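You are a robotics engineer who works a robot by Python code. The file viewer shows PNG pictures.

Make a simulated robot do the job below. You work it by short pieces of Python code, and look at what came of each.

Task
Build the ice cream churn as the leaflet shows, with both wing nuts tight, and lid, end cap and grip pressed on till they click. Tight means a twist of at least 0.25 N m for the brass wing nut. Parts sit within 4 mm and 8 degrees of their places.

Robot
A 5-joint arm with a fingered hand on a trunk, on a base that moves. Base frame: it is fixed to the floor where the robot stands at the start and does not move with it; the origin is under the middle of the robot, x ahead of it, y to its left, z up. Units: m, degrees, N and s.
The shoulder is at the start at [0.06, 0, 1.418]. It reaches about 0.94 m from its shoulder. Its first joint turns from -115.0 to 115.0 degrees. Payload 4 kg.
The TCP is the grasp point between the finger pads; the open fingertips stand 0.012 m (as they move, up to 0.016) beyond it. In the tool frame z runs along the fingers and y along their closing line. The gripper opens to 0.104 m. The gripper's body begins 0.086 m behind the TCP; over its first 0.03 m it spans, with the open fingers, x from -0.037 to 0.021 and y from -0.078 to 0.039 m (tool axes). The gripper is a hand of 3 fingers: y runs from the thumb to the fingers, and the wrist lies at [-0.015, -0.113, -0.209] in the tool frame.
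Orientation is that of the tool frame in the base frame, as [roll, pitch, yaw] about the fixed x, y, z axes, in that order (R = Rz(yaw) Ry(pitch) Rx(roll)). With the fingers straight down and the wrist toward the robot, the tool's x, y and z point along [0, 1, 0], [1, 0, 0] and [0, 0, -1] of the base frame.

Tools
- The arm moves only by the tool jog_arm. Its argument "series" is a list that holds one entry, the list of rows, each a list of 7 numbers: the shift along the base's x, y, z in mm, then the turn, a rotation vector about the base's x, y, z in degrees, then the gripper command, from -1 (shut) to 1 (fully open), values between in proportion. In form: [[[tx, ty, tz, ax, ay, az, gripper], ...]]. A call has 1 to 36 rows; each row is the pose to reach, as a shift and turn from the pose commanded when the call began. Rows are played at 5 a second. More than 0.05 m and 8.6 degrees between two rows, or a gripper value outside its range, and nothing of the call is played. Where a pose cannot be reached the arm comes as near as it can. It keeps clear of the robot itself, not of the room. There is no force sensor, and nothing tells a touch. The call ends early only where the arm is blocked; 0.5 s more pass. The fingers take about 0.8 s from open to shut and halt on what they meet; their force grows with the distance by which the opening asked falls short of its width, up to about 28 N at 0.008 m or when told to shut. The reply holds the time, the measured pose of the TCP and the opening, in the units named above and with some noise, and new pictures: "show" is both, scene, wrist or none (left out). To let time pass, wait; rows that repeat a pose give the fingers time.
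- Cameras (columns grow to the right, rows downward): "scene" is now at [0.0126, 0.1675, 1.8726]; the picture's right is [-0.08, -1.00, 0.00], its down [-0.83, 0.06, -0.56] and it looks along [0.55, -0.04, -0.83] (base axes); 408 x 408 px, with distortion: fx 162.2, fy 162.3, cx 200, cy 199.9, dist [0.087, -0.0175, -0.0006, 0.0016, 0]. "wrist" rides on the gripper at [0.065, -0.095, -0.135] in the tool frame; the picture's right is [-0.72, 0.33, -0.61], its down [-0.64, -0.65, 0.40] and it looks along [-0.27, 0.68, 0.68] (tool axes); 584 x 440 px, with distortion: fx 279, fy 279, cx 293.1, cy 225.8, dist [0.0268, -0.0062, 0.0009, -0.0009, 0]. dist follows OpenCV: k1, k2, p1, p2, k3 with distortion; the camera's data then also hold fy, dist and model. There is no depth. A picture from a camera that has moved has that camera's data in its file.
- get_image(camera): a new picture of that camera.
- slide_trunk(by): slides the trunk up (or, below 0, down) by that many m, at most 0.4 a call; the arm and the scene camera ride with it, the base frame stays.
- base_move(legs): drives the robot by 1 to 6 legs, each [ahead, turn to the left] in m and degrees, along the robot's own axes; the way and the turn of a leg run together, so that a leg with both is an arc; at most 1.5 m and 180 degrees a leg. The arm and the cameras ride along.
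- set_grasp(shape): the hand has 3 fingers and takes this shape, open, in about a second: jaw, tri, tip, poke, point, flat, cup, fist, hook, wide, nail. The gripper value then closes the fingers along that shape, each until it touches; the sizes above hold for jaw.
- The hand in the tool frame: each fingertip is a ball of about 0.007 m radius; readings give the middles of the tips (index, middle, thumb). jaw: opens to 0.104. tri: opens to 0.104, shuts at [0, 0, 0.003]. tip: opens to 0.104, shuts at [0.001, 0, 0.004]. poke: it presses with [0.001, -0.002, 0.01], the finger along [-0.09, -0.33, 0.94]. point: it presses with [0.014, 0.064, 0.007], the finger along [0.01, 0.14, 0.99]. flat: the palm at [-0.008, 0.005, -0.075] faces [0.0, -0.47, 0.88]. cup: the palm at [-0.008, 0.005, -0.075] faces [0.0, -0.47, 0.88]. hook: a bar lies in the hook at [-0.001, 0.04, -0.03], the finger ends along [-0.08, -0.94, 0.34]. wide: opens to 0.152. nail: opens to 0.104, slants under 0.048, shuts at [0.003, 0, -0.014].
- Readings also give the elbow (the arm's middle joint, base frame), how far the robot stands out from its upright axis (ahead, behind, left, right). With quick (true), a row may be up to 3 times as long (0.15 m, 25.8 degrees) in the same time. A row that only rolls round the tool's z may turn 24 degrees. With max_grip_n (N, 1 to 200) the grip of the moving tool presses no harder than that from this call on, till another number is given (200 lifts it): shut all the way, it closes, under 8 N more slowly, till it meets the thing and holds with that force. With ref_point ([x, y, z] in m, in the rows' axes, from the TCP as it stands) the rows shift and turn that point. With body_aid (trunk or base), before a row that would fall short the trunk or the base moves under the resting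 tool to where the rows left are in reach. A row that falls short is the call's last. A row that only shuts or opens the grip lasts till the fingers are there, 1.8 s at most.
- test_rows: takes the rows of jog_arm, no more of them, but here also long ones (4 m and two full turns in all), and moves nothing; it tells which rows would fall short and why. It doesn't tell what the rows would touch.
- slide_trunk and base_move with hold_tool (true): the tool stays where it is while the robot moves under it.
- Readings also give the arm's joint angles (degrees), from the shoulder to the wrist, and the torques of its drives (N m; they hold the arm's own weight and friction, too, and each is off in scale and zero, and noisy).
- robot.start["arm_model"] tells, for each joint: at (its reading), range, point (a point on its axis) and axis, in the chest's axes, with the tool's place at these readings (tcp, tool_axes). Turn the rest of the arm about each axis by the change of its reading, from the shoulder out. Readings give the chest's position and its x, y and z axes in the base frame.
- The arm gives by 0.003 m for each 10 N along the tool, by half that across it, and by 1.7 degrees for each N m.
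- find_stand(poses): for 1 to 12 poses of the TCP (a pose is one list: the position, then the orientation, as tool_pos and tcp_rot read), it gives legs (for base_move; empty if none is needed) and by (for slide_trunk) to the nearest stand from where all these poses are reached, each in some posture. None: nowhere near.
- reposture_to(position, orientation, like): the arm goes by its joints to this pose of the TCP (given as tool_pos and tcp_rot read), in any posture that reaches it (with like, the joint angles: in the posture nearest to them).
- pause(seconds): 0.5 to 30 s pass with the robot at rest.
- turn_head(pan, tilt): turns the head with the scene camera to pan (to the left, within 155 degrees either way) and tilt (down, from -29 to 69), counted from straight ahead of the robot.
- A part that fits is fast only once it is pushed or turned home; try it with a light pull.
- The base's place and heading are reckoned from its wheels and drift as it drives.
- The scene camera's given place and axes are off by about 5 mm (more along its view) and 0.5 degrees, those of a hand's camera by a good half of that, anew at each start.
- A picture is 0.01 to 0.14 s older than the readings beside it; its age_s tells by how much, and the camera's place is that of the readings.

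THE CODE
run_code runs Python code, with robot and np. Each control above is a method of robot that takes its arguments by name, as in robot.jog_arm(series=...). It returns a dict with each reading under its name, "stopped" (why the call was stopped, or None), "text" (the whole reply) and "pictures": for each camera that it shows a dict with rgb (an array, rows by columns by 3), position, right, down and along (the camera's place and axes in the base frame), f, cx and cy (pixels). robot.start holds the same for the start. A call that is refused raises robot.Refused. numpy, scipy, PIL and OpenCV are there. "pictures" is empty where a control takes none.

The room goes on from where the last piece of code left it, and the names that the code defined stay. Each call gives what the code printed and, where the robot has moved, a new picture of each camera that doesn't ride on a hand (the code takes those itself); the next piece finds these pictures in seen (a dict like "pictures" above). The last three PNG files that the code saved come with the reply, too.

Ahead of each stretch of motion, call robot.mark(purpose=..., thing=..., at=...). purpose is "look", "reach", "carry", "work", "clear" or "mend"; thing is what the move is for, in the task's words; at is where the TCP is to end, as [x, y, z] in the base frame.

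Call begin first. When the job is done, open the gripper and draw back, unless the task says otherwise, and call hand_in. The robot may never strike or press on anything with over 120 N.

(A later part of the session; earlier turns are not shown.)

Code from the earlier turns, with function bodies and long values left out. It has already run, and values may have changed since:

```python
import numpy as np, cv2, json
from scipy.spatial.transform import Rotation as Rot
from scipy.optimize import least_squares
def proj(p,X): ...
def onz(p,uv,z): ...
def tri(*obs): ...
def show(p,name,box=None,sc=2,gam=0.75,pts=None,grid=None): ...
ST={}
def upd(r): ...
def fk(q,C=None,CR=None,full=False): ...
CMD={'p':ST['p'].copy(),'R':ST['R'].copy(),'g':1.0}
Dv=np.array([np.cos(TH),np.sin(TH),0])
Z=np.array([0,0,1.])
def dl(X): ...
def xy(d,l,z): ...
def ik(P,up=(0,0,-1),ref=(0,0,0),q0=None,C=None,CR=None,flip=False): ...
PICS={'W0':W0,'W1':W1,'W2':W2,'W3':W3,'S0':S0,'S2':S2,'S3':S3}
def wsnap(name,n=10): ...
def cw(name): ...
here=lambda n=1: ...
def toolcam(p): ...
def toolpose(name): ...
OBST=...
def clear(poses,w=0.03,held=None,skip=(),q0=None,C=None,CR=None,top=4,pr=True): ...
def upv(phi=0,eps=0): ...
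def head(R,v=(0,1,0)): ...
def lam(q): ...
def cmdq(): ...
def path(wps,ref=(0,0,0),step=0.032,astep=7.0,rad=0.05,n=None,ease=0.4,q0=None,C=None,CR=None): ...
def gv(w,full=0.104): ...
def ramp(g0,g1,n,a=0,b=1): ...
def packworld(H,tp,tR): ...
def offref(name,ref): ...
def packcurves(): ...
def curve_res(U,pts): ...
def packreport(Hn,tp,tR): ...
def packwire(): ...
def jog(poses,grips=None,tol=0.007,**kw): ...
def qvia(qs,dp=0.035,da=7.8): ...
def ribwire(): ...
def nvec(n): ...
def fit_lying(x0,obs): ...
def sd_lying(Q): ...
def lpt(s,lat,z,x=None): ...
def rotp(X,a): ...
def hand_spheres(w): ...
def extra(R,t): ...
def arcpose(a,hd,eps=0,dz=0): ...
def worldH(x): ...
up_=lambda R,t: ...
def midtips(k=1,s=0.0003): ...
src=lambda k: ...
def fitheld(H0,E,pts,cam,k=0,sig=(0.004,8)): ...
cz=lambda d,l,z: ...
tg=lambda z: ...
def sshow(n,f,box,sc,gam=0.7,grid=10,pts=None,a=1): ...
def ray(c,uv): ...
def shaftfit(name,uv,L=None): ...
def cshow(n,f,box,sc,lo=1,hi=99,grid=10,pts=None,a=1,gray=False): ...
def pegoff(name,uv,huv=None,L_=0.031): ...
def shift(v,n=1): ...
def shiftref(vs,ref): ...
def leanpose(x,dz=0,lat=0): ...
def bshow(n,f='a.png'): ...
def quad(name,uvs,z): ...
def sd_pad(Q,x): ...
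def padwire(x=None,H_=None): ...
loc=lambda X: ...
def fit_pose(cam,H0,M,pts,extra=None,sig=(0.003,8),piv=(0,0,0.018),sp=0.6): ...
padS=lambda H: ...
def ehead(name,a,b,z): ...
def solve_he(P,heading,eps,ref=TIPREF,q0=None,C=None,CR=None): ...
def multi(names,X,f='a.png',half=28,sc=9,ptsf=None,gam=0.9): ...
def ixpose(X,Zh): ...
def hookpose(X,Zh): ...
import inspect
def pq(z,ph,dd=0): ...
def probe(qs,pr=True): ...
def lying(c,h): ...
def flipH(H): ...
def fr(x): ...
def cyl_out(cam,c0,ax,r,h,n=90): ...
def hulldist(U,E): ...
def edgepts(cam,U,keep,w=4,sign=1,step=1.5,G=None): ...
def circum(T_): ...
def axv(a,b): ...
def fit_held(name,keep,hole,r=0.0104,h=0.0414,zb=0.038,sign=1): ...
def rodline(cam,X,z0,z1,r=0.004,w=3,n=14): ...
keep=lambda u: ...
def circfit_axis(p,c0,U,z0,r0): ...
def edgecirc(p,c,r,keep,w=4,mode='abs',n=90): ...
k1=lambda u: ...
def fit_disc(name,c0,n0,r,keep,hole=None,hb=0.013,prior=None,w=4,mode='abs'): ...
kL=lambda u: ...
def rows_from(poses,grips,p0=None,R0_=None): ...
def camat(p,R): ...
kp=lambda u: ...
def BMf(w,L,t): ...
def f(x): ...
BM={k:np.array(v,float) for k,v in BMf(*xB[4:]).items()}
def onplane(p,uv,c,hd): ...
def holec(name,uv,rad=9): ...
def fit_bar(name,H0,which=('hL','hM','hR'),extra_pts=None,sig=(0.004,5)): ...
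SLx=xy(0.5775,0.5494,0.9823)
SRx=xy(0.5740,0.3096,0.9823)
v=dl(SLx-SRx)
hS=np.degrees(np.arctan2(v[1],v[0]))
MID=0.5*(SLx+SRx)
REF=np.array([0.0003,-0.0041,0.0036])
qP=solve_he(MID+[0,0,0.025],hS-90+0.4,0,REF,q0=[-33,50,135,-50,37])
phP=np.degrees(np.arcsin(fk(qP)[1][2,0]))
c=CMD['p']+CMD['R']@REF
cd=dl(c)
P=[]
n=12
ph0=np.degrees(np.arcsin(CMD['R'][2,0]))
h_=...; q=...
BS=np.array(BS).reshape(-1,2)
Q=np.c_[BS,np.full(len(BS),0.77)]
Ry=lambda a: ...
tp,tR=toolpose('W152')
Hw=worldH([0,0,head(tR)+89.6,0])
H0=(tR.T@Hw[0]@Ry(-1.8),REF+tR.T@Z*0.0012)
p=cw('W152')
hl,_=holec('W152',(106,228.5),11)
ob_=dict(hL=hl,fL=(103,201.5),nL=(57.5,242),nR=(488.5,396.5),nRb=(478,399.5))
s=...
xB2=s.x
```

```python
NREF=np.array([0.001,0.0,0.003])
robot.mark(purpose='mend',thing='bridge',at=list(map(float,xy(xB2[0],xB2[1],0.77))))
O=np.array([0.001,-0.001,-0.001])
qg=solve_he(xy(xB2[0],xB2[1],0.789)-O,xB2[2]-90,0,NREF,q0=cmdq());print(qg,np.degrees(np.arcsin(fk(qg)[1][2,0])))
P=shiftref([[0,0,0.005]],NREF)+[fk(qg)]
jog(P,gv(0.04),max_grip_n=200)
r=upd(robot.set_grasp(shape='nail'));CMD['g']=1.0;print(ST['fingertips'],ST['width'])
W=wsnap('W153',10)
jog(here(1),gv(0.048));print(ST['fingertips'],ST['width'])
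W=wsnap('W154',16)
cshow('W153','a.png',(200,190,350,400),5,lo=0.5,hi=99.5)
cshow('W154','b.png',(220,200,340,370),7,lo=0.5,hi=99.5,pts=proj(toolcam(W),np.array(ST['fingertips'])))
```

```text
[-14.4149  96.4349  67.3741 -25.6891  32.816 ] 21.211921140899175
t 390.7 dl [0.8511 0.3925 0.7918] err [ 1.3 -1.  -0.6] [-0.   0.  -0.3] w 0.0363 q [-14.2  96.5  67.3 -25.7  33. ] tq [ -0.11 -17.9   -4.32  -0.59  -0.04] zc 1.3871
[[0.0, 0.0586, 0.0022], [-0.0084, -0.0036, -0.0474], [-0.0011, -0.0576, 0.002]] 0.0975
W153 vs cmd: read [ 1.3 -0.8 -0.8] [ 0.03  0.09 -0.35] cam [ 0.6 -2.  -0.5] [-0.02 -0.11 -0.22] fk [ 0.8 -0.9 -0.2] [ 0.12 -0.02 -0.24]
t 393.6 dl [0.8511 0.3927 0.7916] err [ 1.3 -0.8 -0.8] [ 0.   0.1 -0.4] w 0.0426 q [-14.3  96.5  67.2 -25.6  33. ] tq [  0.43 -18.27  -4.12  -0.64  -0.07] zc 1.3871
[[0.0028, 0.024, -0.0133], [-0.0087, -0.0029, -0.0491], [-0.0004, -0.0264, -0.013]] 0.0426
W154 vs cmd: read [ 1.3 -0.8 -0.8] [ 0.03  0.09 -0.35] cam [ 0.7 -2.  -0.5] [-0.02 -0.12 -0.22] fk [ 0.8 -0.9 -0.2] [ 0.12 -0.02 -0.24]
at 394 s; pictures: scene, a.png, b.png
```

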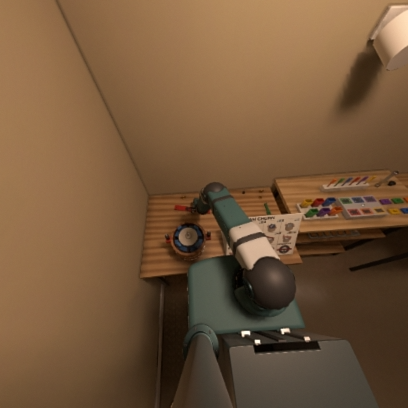

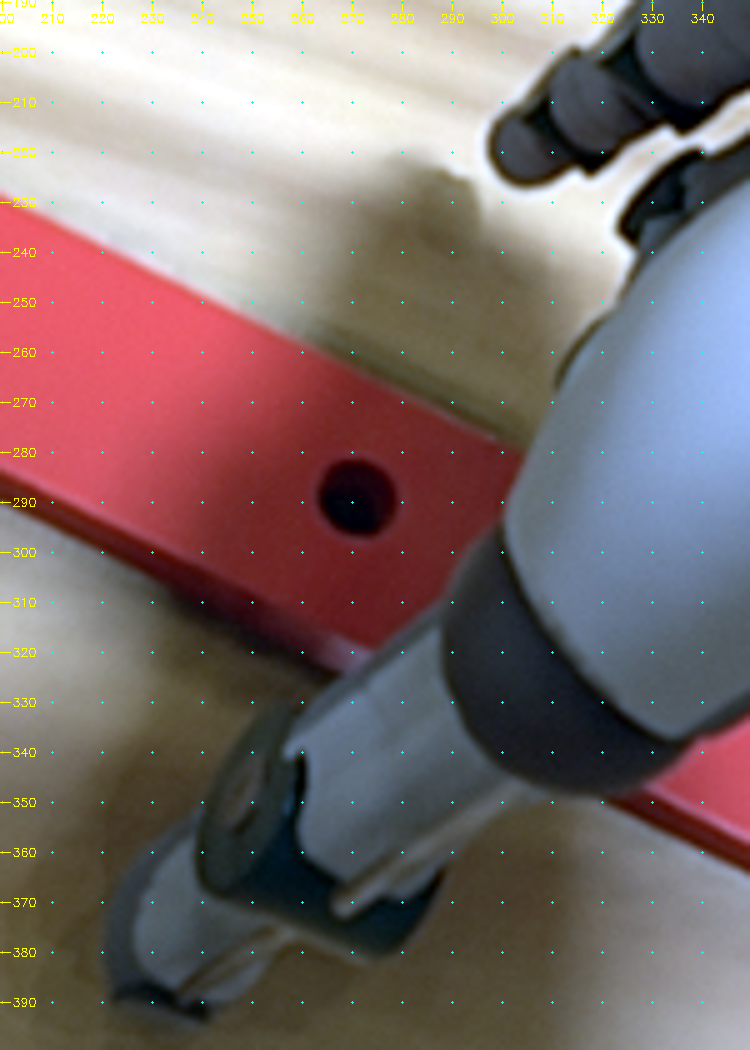

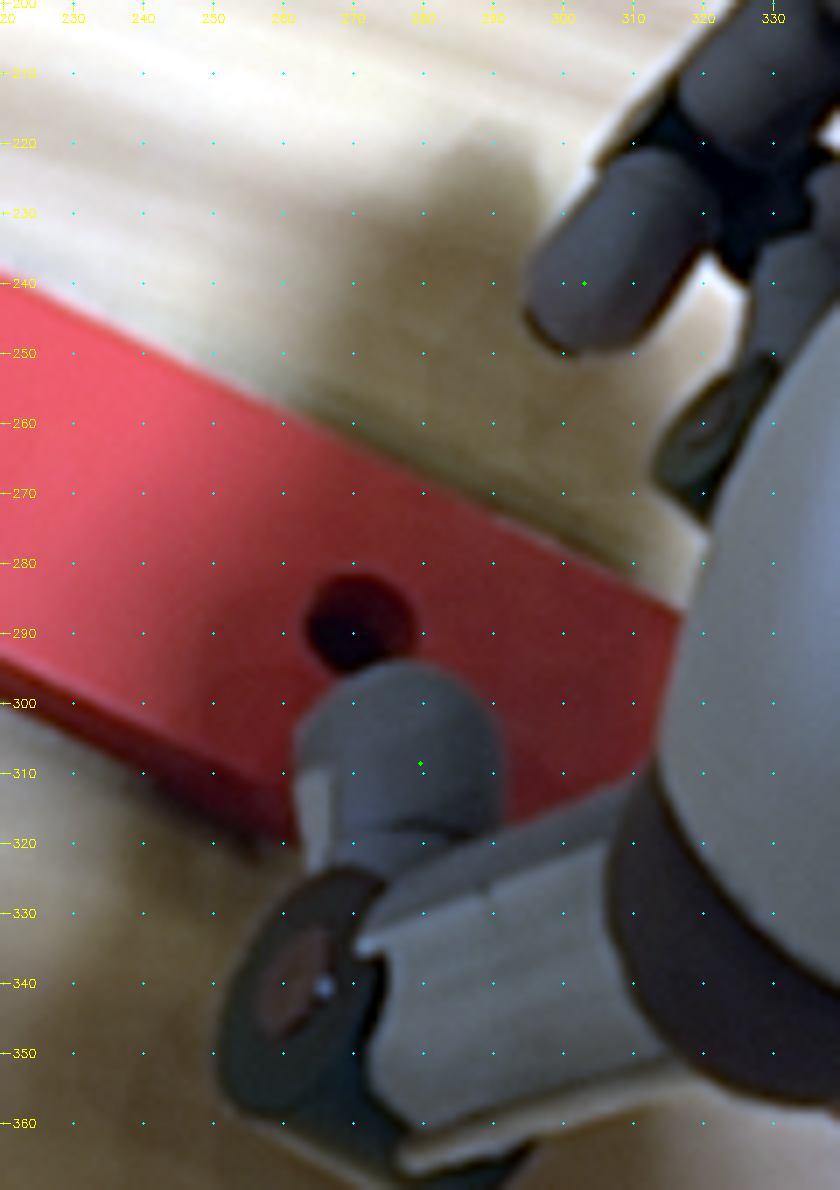

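```python
r=upd(robot.set_grasp(shape='tip'));CMD['g']=1.0
REF=np.array([0.0002,-0.0005,0.0035])
tp,tR=toolpose('W153');Hw=worldH(xB2);H0=(tR.T@Hw[0],tR.T@(Hw[1]-tp))
HB=fit_bar('W153',H0,which=('hL','hM'),sig=(0.002,0.2));cB=tp+tR@HB[1];print(dl(cB),head(tR@HB[0],(1,0,0)))
O=offref('W153',REF);print(O)
g=cB-[0,0,0.0046]
qg=solve_he(g-O,xB2[2]-90+0.2,-0.3,REF,q0=cmdq());print(qg)
P=path([(g-O+[0,0,0.012],lam(qg),qg[4]),(g-O,lam(qg),qg[4])],ref=REF,n=5,rad=0.008,ease=0.7)
jog(P,ramp(1.0,gv(0.056),5,0,0.6));print(ST['fingertips'])
jog(here(1),-1.0,max_grip_n=6);print(ST['fingertips'])
W=wsnap('W155',12);tp,tR=toolpose('W155');H0=(tR.T@Hw[0],tR.T@(cB-tp))
show(PICS['W155'],'w.png',sc=2,gam=0.7,pts=proj(toolcam(PICS['W155']),np.array(list(BM.values()))@H0[0].T+H0[1]))
```

```text
hL [109.6 212.2] [113.  211.5] (10.9, 17.3)
hM [269.  289.3] [271.  289.1] (14.6, 16.1)
fit [-1.2  1.  -0.3] [-0.1  0.1  0.2] sd [0.2 0.4 0.6] [0.2 0.2 0.2] rms 0.47
[0.852  0.3929 0.7706] 77.51206163995998
[ 0.0006 -0.002  -0.0005]
[-14.3762 100.9926  61.4731 -24.5837  32.5046]
t 396.1 dl [0.8508 0.3942 0.7709] err [-0.1  1.1  1.1] [ 0.2  0.3 -0.3] w 0.044 q [-14.4 100.7  61.4 -23.8  32.9] tq [  0.41 -14.12  -2.67  -0.18  -0.2 ] zc 1.3869
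[[0.0015, 0.0244, 0.0042], [-0.0088, -0.0043, -0.0491], [0.002, -0.03, 0.0038]]
t 396.8 dl [0.855  0.394  0.7717] err [ 3.9 -0.1  1.9] [ 0.1 -0.1 -0.3] w 0.0512 q [-14.2 100.9  61.2 -24.3  32.7] tq [  1.31 -12.35  -1.2    0.28  -0.28] zc 1.3868
[[0.0, 0.0322, 0.0042], [-0.0091, -0.0044, -0.0469], [0.0031, -0.0337, 0.0022]]
W155 vs cmd: read [ 3.9 -0.1  1.9] [ 0.13 -0.15 -0.33] cam [ 3.3 -2.   2.3] [-0.05 -0.21 -0.35] fk [1.6 0.1 1.8] [ 0.13 -0.12 -0.32]
at 397 s; pictures: scene, w.png
```

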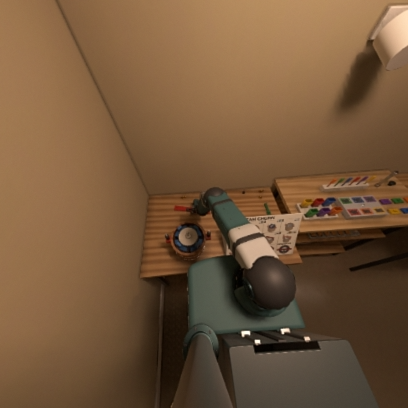

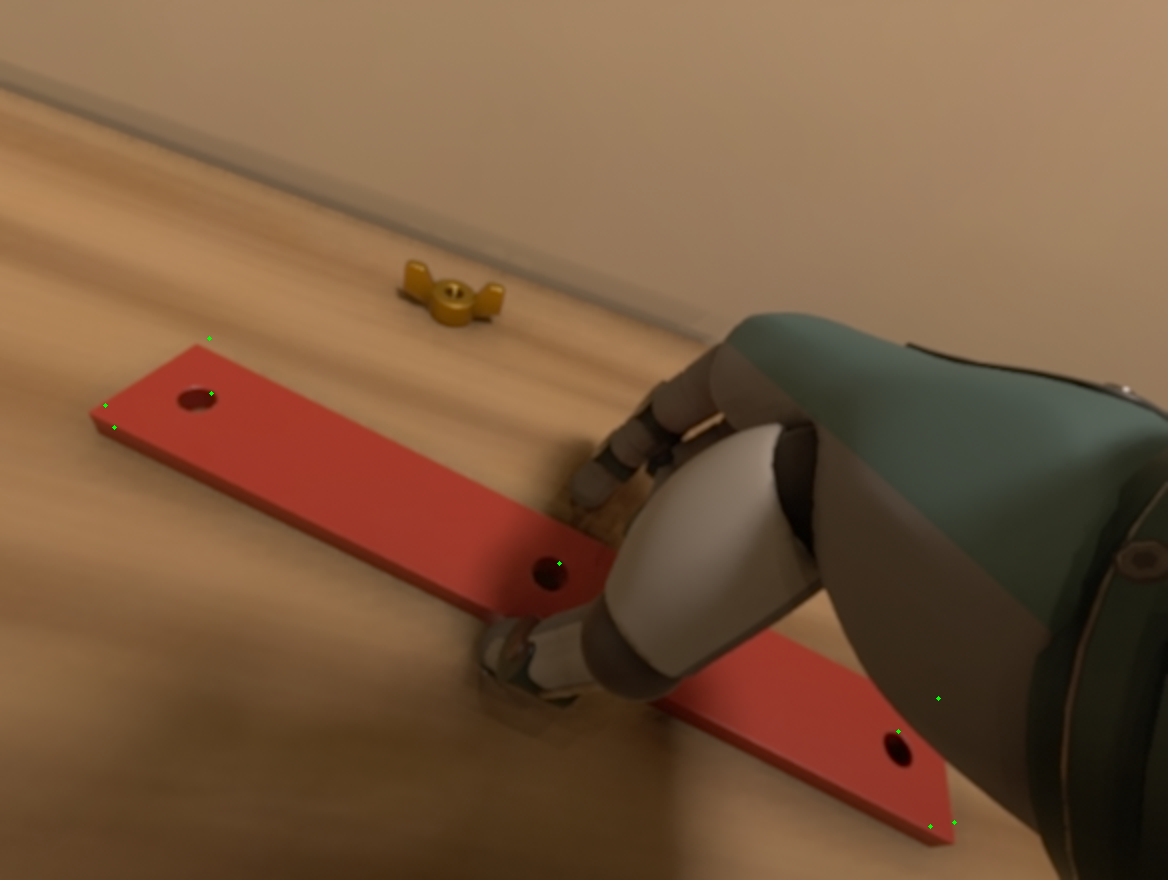

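```python
P=shiftref([[0,0,0.0022]]*3,REF)
jog(P,-1.0);print(ST['fingertips'])
W=wsnap('W156',12);tp,tR=toolpose('W156');H0=(tR.T@Hw[0],tR.T@(cB-tp))
show(PICS['W156'],'w.png',sc=2,gam=0.7,pts=proj(toolcam(PICS['W156']),np.array(list(BM.values()))@H0[0].T+H0[1]))
```

```text
t 397.9 dl [0.8523 0.3922 0.772 ] err [ 0.8 -1.2  0. ] [ 0.2 -0.  -0.3] w 0.0353 q [-14.2 100.7  61.7 -24.5  32.7] tq [ -0.69 -15.    -2.44   0.04  -0.14] zc 1.3874
[[-0.0003, 0.0186, 0.0042], [-0.0091, -0.0044, -0.0469], [0.0007, -0.0329, 0.0036]]
W156 vs cmd: read [ 0.8 -1.2  0. ] [ 0.17 -0.02 -0.32] cam [ 1.4 -3.   1.2] [ 0.09 -0.12 -0.26] fk [-0.  -1.7  0.3] [ 0.22 -0.02 -0.25]
at 398 s; pictures: scene, w.png
```

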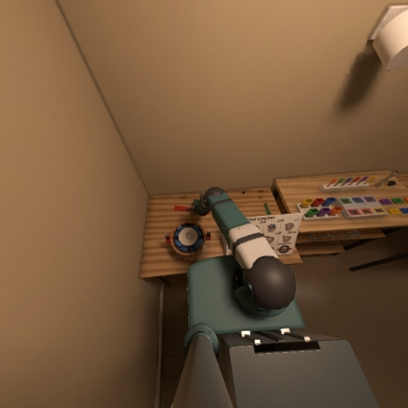

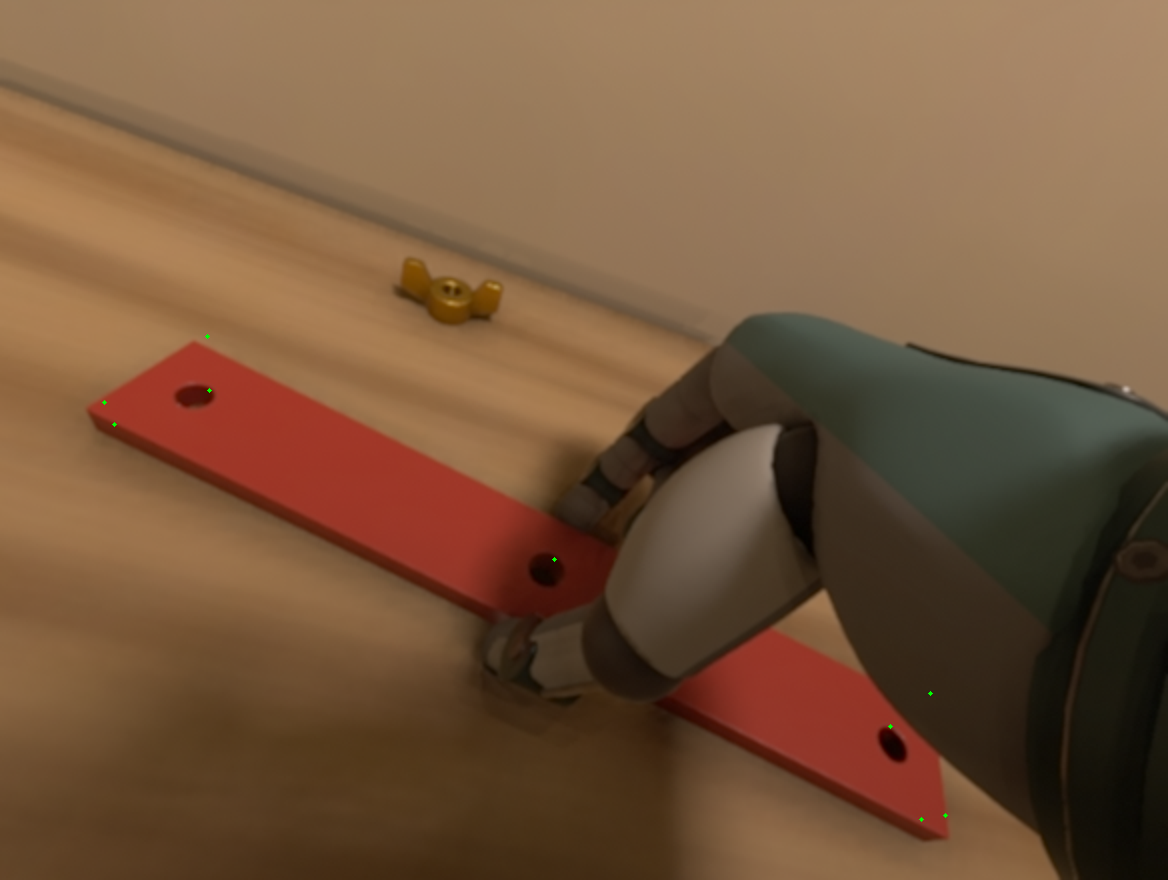

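```python
def fit_bar_uv(name,H0,guess,sig=(0.005,5),extra_pts=None):
    tc=toolcam(PICS[name]);pts={}
    for k,u0 in guess.items():
        c,ax=holec(name,u0,11);pts[k]=c;print(k,c.round(1),ax)
    if extra_pts: pts.update(extra_pts)
    return fit_pose(tc,H0,BM,pts,piv=(0,0,0),sig=sig,sp=0.35)
def barinfo(name,H):
    tp,tR=toolpose(name);T_=PICS[name]['tips'][[0,2]];print('tips in bar frame',((T_-H[1])@H[0]*1e3).round(1).tolist(),'phi_rel',np.degrees(np.arcsin(H[0][2,0])).round(1),'yaw',np.degrees(np.arcsin(H[0][1,0])).round(2))
    X=dl(np.array([BM[k] for k in('hL','hM','hR')])@(tR@H[0]).T+tp+tR@H[1]);print(X.round(4).tolist(),'heading',head(tR@H[0],(1,0,0)).round(2))
HB=fit_bar_uv('W156',H0,dict(hL=(97,198),hM=(273,284.5),hR=(446,372)),sig=(0.005,1));barinfo('W156',HB)
```

```text
hL [ 96.8 197.8] (11.7, 19.9)
hM [272.7 284.5] (16.2, 18.3)
hR [445.8 372. ] (10.6, 19.6)
fit [ 1.4 -5.5 -0.7] [-0.2 -0.2  0.5] sd [0.2 0.1 0.2] [0.9 0.2 0.4] rms 0.39
tips in bar frame [[-1.6, -25.9, -2.5], [-1.2, 25.6, -2.0]] phi_rel 21.4 yaw 0.35
[[0.8734, 0.5121, 0.7713], [0.8468, 0.3951, 0.7717], [0.8202, 0.2781, 0.7722]] heading 77.2
at 398 s; pictures: none, as the robot has not moved
```

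```python
yv=nvec(-12.5)
P=shiftref([yv*a+[0,0,z] for a,z in((0.001,0.0008),(0.002,0.0016),(0.0025,0.0024),(0.003,0.0035),(0.003,0.006),(0.003,0.010))],REF)
jog(P,-1.0);print(ST['fingertips'])
W=wsnap('W157',12)
HB=fit_bar('W157',HB,sig=(0.004,3));barinfo('W157',HB)
show(PICS['W157'],'w.png',sc=2,gam=0.7,pts=proj(toolcam(PICS['W157']),np.array(list(BM.values()))@HB[0].T+HB[1]))
```

```text
t 399.6 dl [0.855  0.3911 0.7796] err [ 0.6 -1.6 -2.4] [-0.   0.  -0.3] w 0.0252 q [-14.   99.1  63.3 -24.6  32.5] tq [  0.36 -18.4   -3.76  -0.57  -0.05] zc 1.3866
[[0.001, 0.0121, 0.0032], [-0.0085, -0.0041, -0.0545], [0.0007, -0.0261, 0.0026]]
W157 vs cmd: read [ 0.6 -1.6 -2.4] [-0.    0.03 -0.27] cam [ 0.4 -3.2 -2.8] [-0.2   0.01 -0.14] fk [ 2.  -2.4 -1.5] [-0.   -0.08 -0.25]
hL [ 96.8 197.7] [ 97.4 206.7] (12.6, 19.7)
hM [272.7 284.6] [269.7 290.3] (15.7, 17.5)
hR [445.8 371.9] [437.1 373.6] (10.5, 18.6)
fit [-2.8 -0.3  6.8] [ 0.2  0.2 -0.5] sd [0.2 0.1 0.2] [2.8 0.2 1.1] rms 0.55
tips in bar frame [[-0.8, -19.6, 6.2], [-1.2, 18.6, 6.4]] phi_rel 21.1 yaw -0.18
[[0.8738, 0.5112, 0.7699], [0.8485, 0.3939, 0.7704], [0.8231, 0.2766, 0.7708]] heading 77.81
at 400 s; pictures: scene, w.png
```

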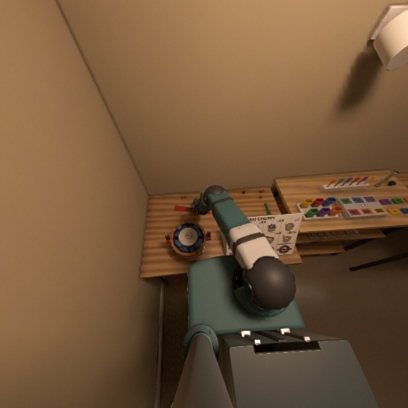

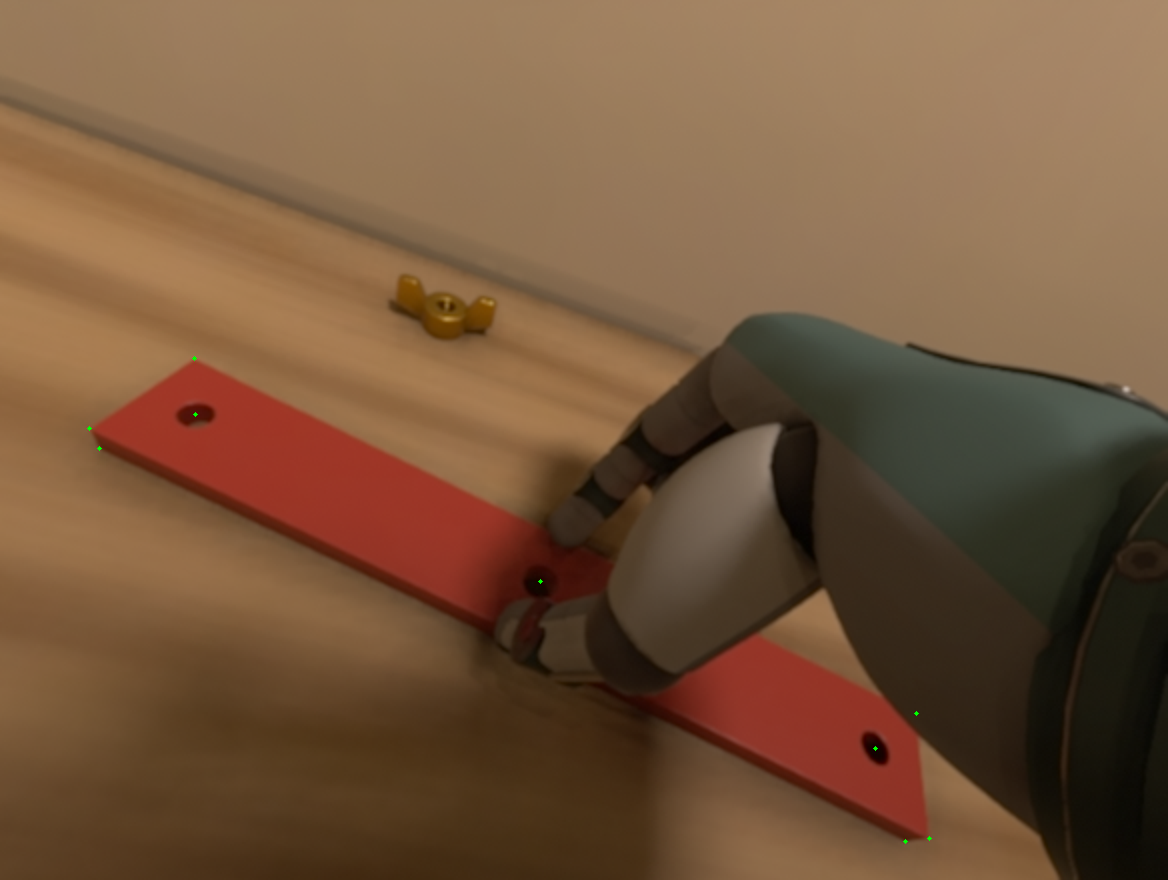

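```python
tp,tR=toolpose('W157')
mid=np.array([0.0003,-0.0008,0.0035])
dv_=(HB[1]-mid)@tR.T;print(dl(dv_))
dv_[2]-=0.0022
P=here(2)+shiftref([dv_*[0.7,0.7,0.4],dv_*[1,1,0.85],dv_],mid)
jog(P,gv(0.05),max_grip_n=200);print(ST['fingertips'])
W=wsnap('W158',12)
HB=fit_bar('W158',(HB[0],mid+HB[0][:,2]*0.0015),sig=(0.004,1));barinfo('W158',HB)
```

```text
[-0.0063  0.0027 -0.0056]
t 401.3 dl [0.8492 0.3942 0.7728] err [ 1.1 -1.4 -1.3] [ 0.3  0.1 -0.5] w 0.0513 q [-14.5 100.2  62.7 -25.   32.8] tq [ -0.08 -17.54  -4.39  -0.56  -0.07] zc 1.3866
[[-0.0005, 0.0324, 0.0037], [-0.0089, -0.0042, -0.0463], [-0.0001, -0.0328, 0.0023]]
W158 vs cmd: read [ 1.1 -1.4 -1.3] [ 0.28  0.1  -0.47] cam [ 1.6 -2.  -1. ] [ 0.18  0.01 -0.33] fk [ 2.3 -1.1 -1.3] [ 0.22  0.   -0.34]
hL [105.9 193.6] [107.1 195.2] (11.0, 19.4)
hM [278.4 277.7] [279.1 278.9] (15.4, 17.7)
hR [446.2 361.1] [447.7 363.4] (9.5, 18.8)
fit [-0.8 -0.6 -0.1] [-0.1 -0.3  0.2] sd [0.2 0.2 0.2] [0.9 0.2 0.4] rms 0.26
tips in bar frame [[0.1, -33.8, -1.5], [-0.1, 31.4, -0.5]] phi_rel 21.4 yaw 0.04
[[0.8741, 0.512, 0.771], [0.8487, 0.3947, 0.7713], [0.8232, 0.2775, 0.7716]] heading 77.76
at 401 s; pictures: scene
```

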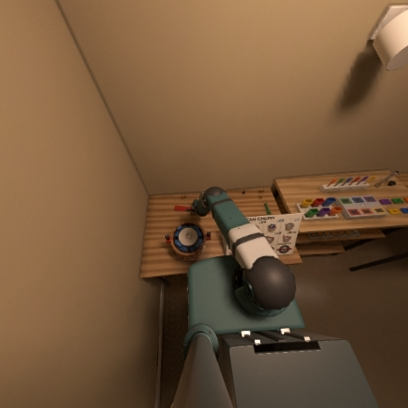

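```python
jog(shiftref([[0,0,-0.0012]-0.001*nvec(-12.3)],mid),gv(0.05))
jog(here(1),-1.0,max_grip_n=8);print(ST['fingertips'])
jog(shiftref([[0,0,-0.002],[0,0,-0.004],[0,0,-0.004]],mid),-1.0,tol=0.01);print(ST['fingertips'])
W=wsnap('W159',12)
HB=fit_bar('W159',HB,sig=(0.004,1));barinfo('W159',HB)
```

```text
t 401.8 dl [0.8486 0.395  0.773 ] err [ 1.7 -0.9  0.1] [ 0.3  0.1 -0.5] w 0.0509 q [-14.5 100.3  62.6 -24.9  32.9] tq [ -1.08 -16.33  -3.02  -0.27  -0.08] zc 1.3886
t 404.3 dl [0.8477 0.3959 0.772 ] err [ 1.   0.2 -0.9] [ 0.4  0.2 -0.4] w 0.0353 q [-14.6 100.3  62.7 -24.9  33. ] tq [  0.23 -17.15  -3.72  -0.48  -0.11] zc 1.3885
[[0.0002, 0.025, 0.0039], [-0.0089, -0.0042, -0.0541], [0.001, -0.0231, 0.0027]]
t 405.1 dl [0.8474 0.3959 0.7718] err [0.7 0.3 2.9] [ 0.4  0.2 -0.5] w 0.0355 q [-14.6 100.4  62.4 -24.6  33. ] tq [ -0.89 -13.42  -2.05   0.05  -0.21] zc 1.3878
[[0.0002, 0.025, 0.0039], [-0.0095, -0.0029, -0.0591], [0.001, -0.0231, 0.0027]]
W159 vs cmd: read [0.7 0.3 2.9] [ 0.37  0.23 -0.51] cam [ 0.8 -0.1  2.9] [ 0.3  0.3 -0.5] fk [ 0.5 -1.6  4.3] [ 0.29  0.24 -0.51]
hL [107.1 195.1] [110.1 193.3] (11.2, 18.8)
hM [279.  279.2] [281.6 276.5] (15.1, 17.6)
hR [447.7 363.3] [448.8 361.8] (6.3, 20.3)
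fit [-0.5  1.6 -0.8] [-0.   0.1  0.1] sd [0.2 0.2 0.2] [0.9 0.2 0.4] rms 0.85
tips in bar frame [[1.6, -24.8, -2.1], [1.8, 23.3, -1.0]] phi_rel 21.3 yaw 0.15
[[0.8736, 0.5127, 0.7706], [0.8479, 0.3955, 0.7705], [0.8221, 0.2783, 0.7704]] heading 77.6
at 405 s; pictures: scene
```

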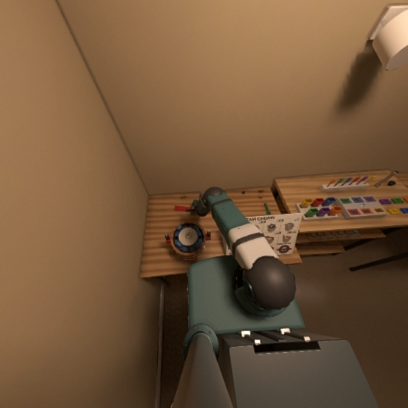

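```python
jog(shiftref([[0,0,0.003],[0,0,0.0065],[0,0,0.0105]],mid),-1.0);print(ST['fingertips'])
W=wsnap('W160',12)
HB=fit_bar('W160',HB,which=('hL','hM'),sig=(0.002,3));barinfo('W160',HB)
show(PICS['W160'],'w.png',sc=2,gam=0.7,pts=proj(toolcam(PICS['W160']),np.array(list(BM.values()))@HB[0].T+HB[1]))
multi(['W52','W59','W60','W117','W139','W140'],xy(0.812,0.118,0.79),'b.png',half=60,sc=4,ptsf=np.array([xy(a,b_,0.792) for a in(0.786,0.838) for b_ in(0.093,0.144)]))
```

```text
t 406.2 dl [0.8464 0.3952 0.7769] err [-0.4 -0.1 -2.5] [ 0.3  0.1 -0.6] w 0.0336 q [-14.5  99.4  64.1 -25.5  32.8] tq [  0.67 -19.42  -5.23  -0.92  -0.03] zc 1.3881
[[-0.0002, 0.0263, 0.0036], [-0.0095, -0.0029, -0.0591], [-0.0004, -0.0228, 0.0024]]
W160 vs cmd: read [-0.4 -0.1 -2.5] [ 0.3   0.06 -0.57] cam [ 2.9 -2.5 -3.4] [ 0.04 -0.06 -0.5 ] fk [ 0.4  0.  -2.4] [ 0.15  0.12 -0.43]
hL [110.2 193. ] [107.7 193.7] (11.7, 19.1)
hM [281.2 277.2] [281.6 276.9] (15.1, 17.6)
fit [-0.   0.1 -0.4] [ 0.4  0.4 -0.9] sd [0.7 1.  1.4] [2.8 0.9 1.2] rms 0.13
tips in bar frame [[0.8, -26.0, -2.3], [1.0, 23.1, -1.6]] phi_rel 20.9 yaw -0.86
[[0.8742, 0.5112, 0.7758], [0.8505, 0.3936, 0.7751], [0.8268, 0.276, 0.7744]] heading 78.6
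at 406 s; pictures: scene, w.png, b.png
```

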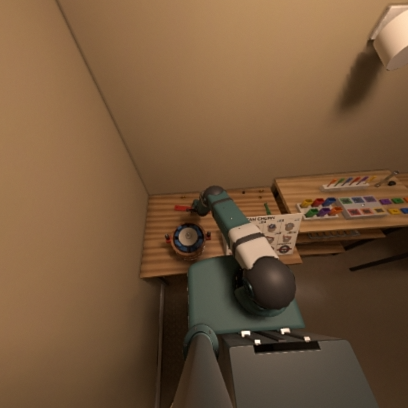

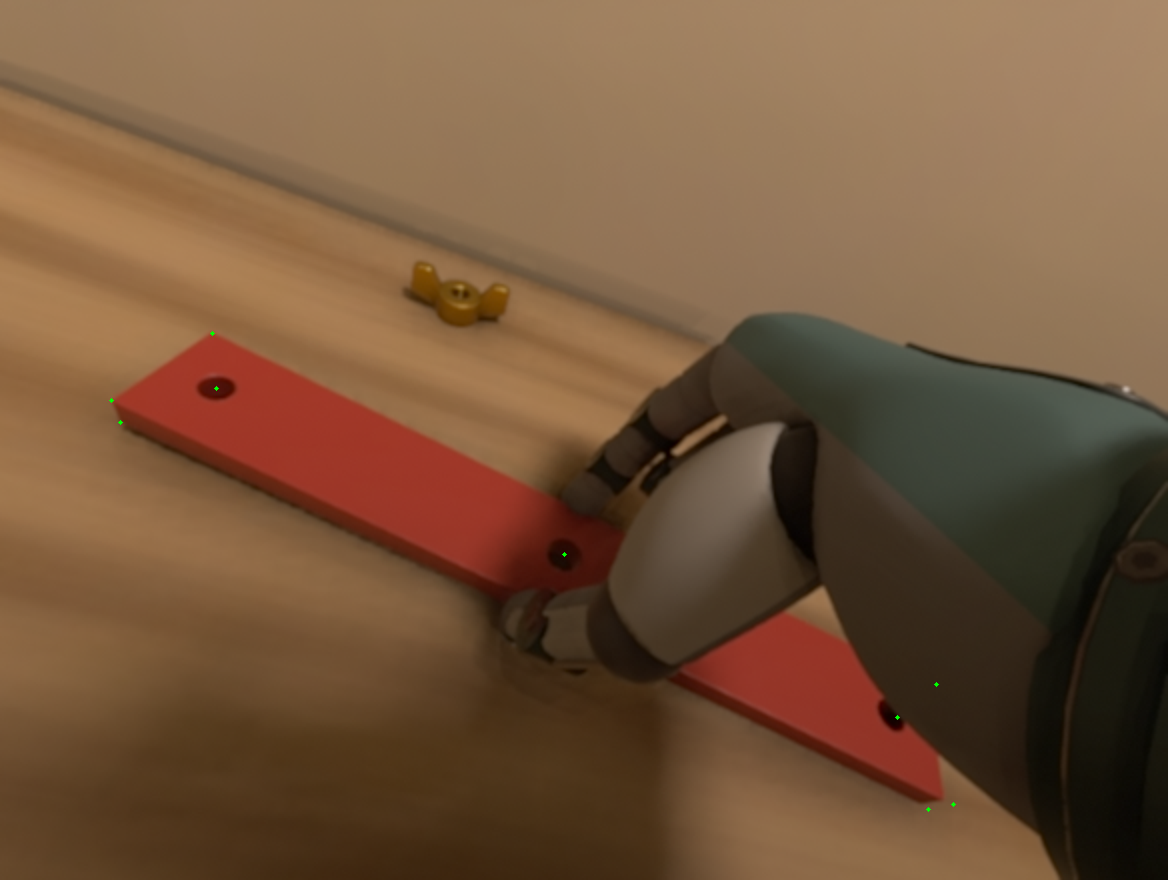

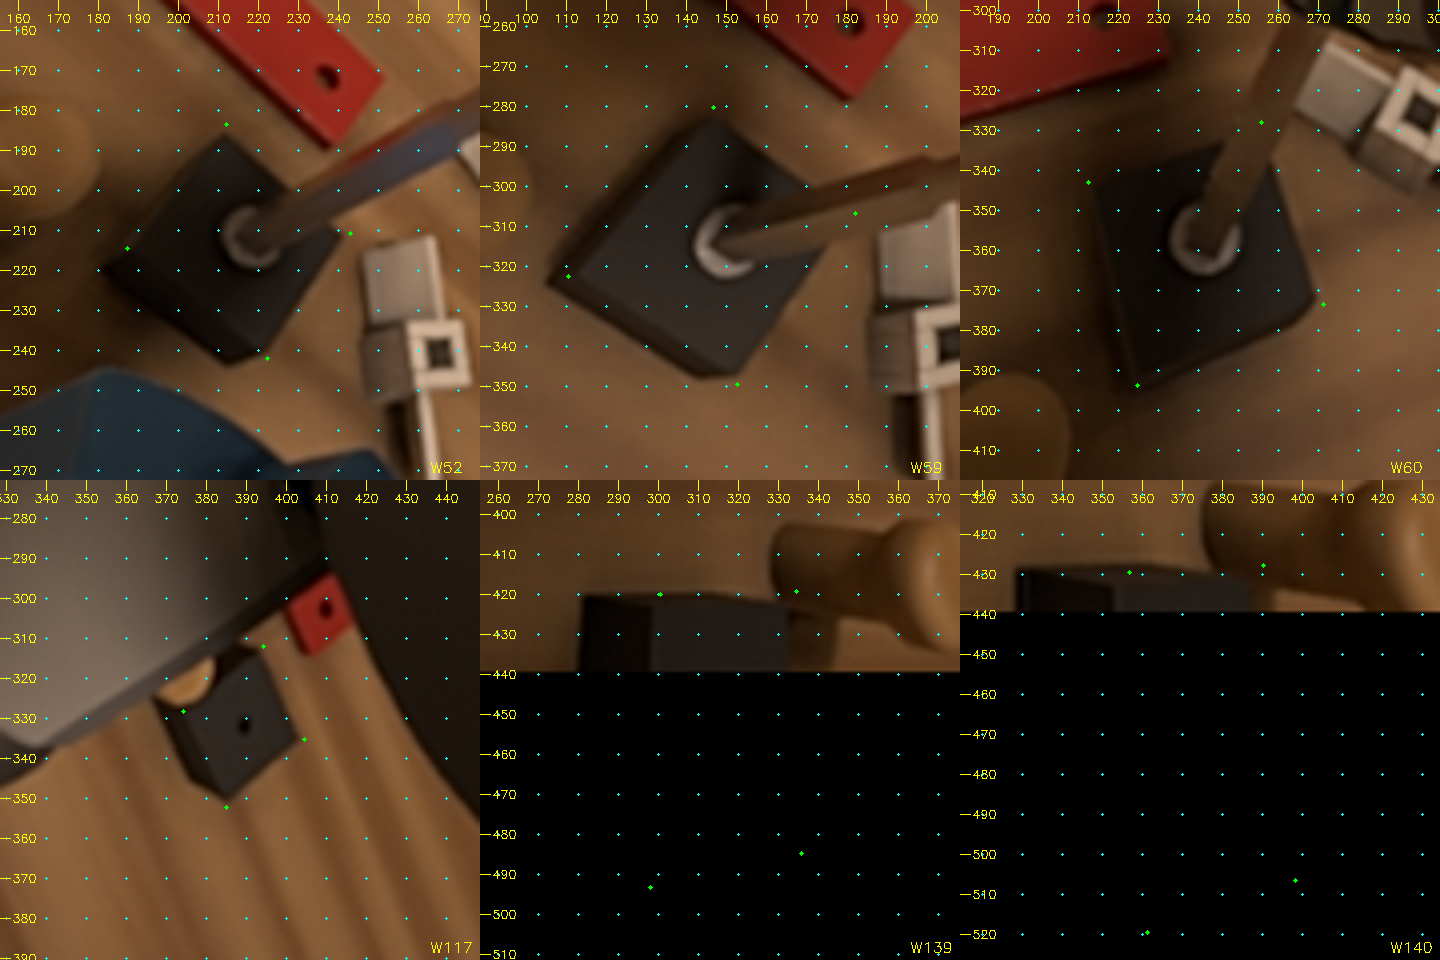

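```python
def barpts(H,poses):
    B=np.array([[a,b_,c_] for a in np.linspace(-0.1367,0.1367,25) for b_ in(-0.0188,0,0.0188) for c_ in(0,-0.0095)])@H[0].T+H[1]
    return [dl(B@R.T+p) for p,R in poses]
def barclear(H,poses,names):
    Qs=barpts(H,poses);print({n:(round(min(OBST[n](Q).min() for Q in Qs)*1e3),int(np.argmin([OBST[n](Q).min() for Q in Qs]))) for n in names})
cB=HB[1];O=np.array([0.0005,-0.001,-0.001])
q1,e=ik(xy(0.860,0.2417,0.7875)-O,upv(18.5,0),cB,q0=cmdq());print(q1,lam(q1),head(fk(q1)[1]@HB[0],(1,0,0)))
c=CMD['p']+CMD['R']@cB
P=path([c+[0,0,0.032]+0.004*Dv,(xy(0.874,0.32,0.811),None,None),(xy(0.862,0.2417,0.811)-O,lam(q1),q1[4]),(xy(0.860,0.2417,0.7885)-O,lam(q1),q1[4])],ref=cB,rad=0.02,step=0.016,ease=0.5)
print(len(P));clear(P,0.035,skip=('table',));barclear(HB,P[:-2],('block','grip'))
jog(P,-1.0);print(ST['fingertips'])
W=wsnap('W161',12)
show(PICS['W161'],'w.png',sc=2,gam=0.7,pts=proj(toolcam(PICS['W161']),np.array(list(BM.values()))@(HB[0]@Ry(4)).T+HB[1]))
```

```text
[  0.01    95.6795  69.9451 -26.4018  29.0835] 40.77714006690249 66.94545740035316
13
clear: [('grip', 31, 12, [-0.008, -0.052, -0.112]), ('leaflet', 32, 12, 'arm'), ('bucket', 47, 0, [-0.015, -0.113, -0.209]), ('pack2', 50, 0, [-0.015, -0.113, -0.209])]
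{'block': (12, 10), 'grip': (24, 7)}
t 409.3 dl [0.8603 0.2423 0.7878] err [ 1.2 -0.8 -2.7] [-0.1 -0.1 -0.1] w 0.0001 q [ -0.1  95.9  69.5 -26.1  29.2] tq [  0.41 -18.26  -3.8   -0.59  -0.07] zc 1.3882
[[0.0028, 0.0052, 0.004], [-0.0077, -0.0044, -0.0475], [0.0005, -0.0066, 0.0025]]
W161 vs cmd: read [ 1.2 -0.8 -2.7] [-0.06 -0.08 -0.12] cam [ 1.3 -1.6 -2.6] [-0.01 -0.07  0.01] fk [ 0.9  0.7 -1.8] [0.1  0.05 0.01]
at 409 s; pictures: scene, w.png
```

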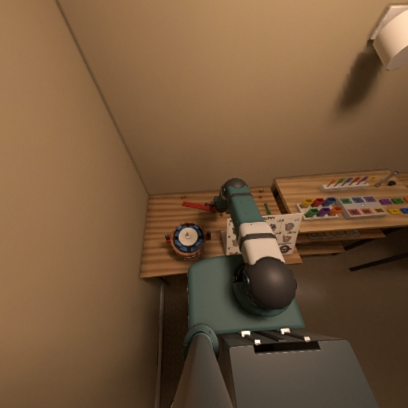

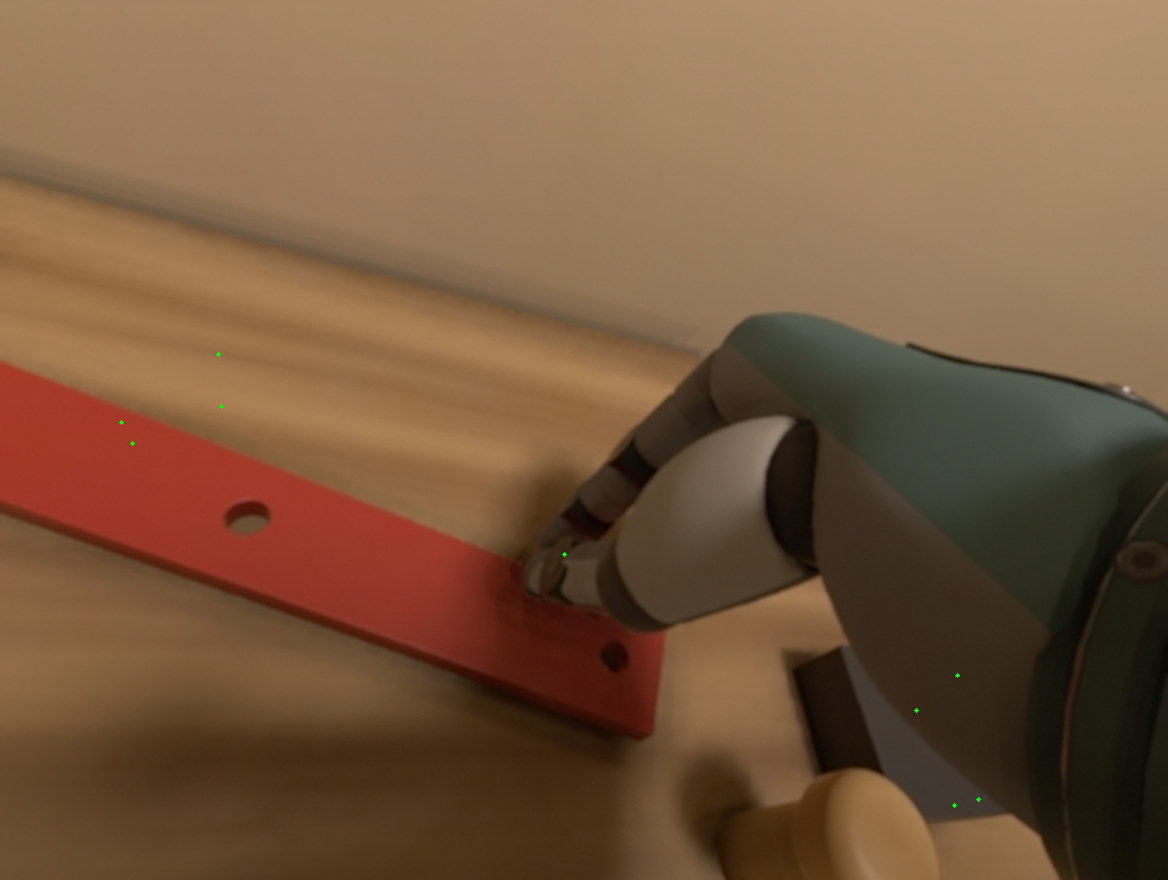

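```python
p=cw('W161');cshow('W161','a.png',(285,300,345,380),12,lo=0.5,hi=99.5,grid=5);cshow('W161','b.png',(350,310,520,440),7,lo=0.5,hi=99.5,grid=10)
hm,_=holec('W161',(124,258.5),13);hr,_=holec('W161',(307.5,328),10);print(hm,hr)
ob_=dict(hM=hm,hR=hr,nR=(327.5,366.5),nRb=(320,370))
s=least_squares(lambda x:np.r_[(proj(p,np.array([BM[k] for k in ob_])@worldH(x)[0].T+worldH(x)[1])-np.array(list(ob_.values()))).ravel(),(x[3]-0.7705)/0.002],[0.865,0.35,75,0.7714],x_scale=[1e-3,1e-3,1,1e-3]);print(s.x.round(4),s.fun.round(1));xB3=s.x
print(dl(worldH(xB3)[0]@BM['hR']+worldH(xB3)[1]))
```

```text
[123.1715 258.4903] [306.9836 327.8729]
[ 0.8701  0.3341 73.1028  0.771 ] [ 0.   0.1  0.4 -0.3 -0.6  0.2  0.2  0.   0.2]
[0.8352 0.2192 0.771 ]
at 409 s; pictures: a.png, b.png
```

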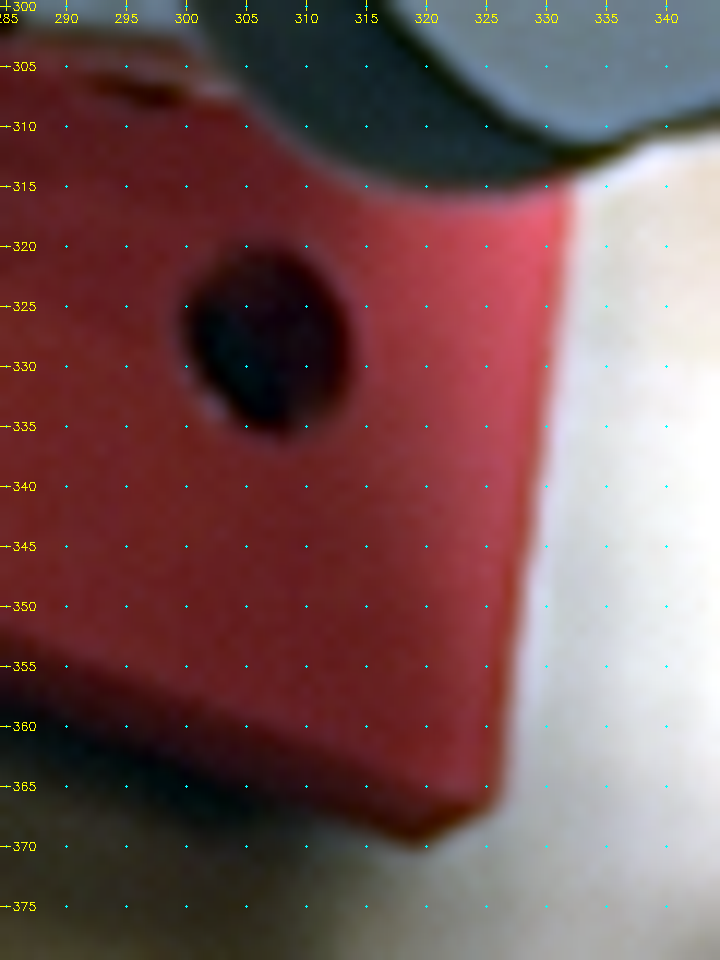

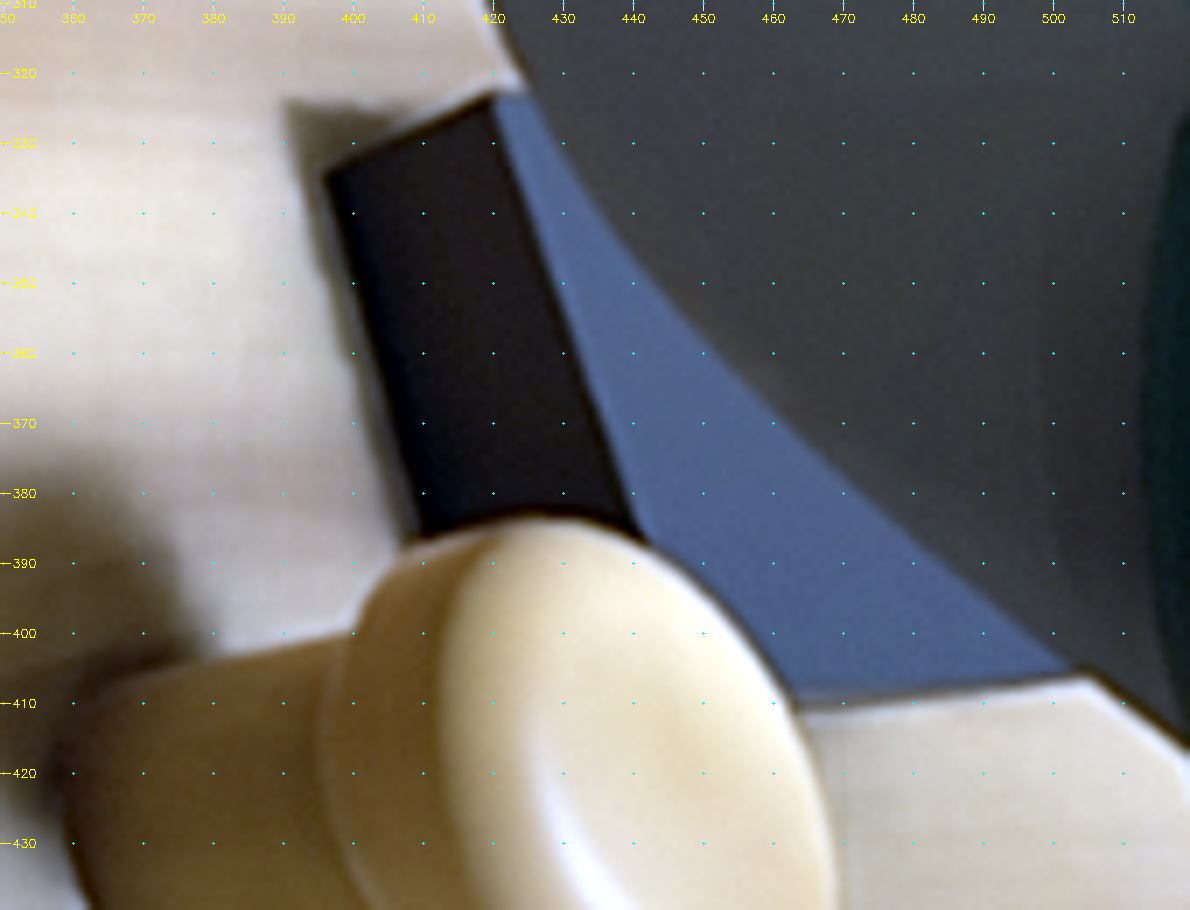

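```python
b0=onz(p,(396,334.3),0.762);o,dv=ray(p,(420,322.3));t_=((b0-o)[:2]@dv[:2])/(dv[:2]@dv[:2]);print('block corner',dl(b0),dl(o+dv*t_));zb=(o+dv*t_)[2]
print(dl(onz(p,(441,386),zb)),dl(onz(p,(464,410.5),zb)),dl(onz(p,(503,406),zb)))
Xg,r_=tri((p,(440.5,420)),(cw('W139'),(372.5,417.5)),(cw('W54'),(220.5,387)),(cw('W131'),(374.5,417)));print('grip top',dl(Xg),r_)
print('knob',circfit_axis(p,Xg,[(427,383.3),(445,388),(462,408),(468.5,432),(413,410),(416,393),(416,432)],Xg[2],0.017),'stem base',circfit_axis(p,Xg,[(358.5,420),(362,409),(362,438)],0.762,0.012))
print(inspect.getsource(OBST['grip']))
```

```text
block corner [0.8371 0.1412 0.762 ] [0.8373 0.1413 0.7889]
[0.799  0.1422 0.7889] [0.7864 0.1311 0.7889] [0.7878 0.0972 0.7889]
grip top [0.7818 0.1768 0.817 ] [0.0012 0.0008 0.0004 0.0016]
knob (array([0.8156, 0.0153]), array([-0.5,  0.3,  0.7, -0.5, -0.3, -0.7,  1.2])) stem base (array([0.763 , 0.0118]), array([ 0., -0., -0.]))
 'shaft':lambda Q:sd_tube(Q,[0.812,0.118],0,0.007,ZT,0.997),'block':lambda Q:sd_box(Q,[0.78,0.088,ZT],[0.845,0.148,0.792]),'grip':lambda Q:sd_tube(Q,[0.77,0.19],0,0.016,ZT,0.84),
at 409 s; pictures: none, as the robot has not moved
```

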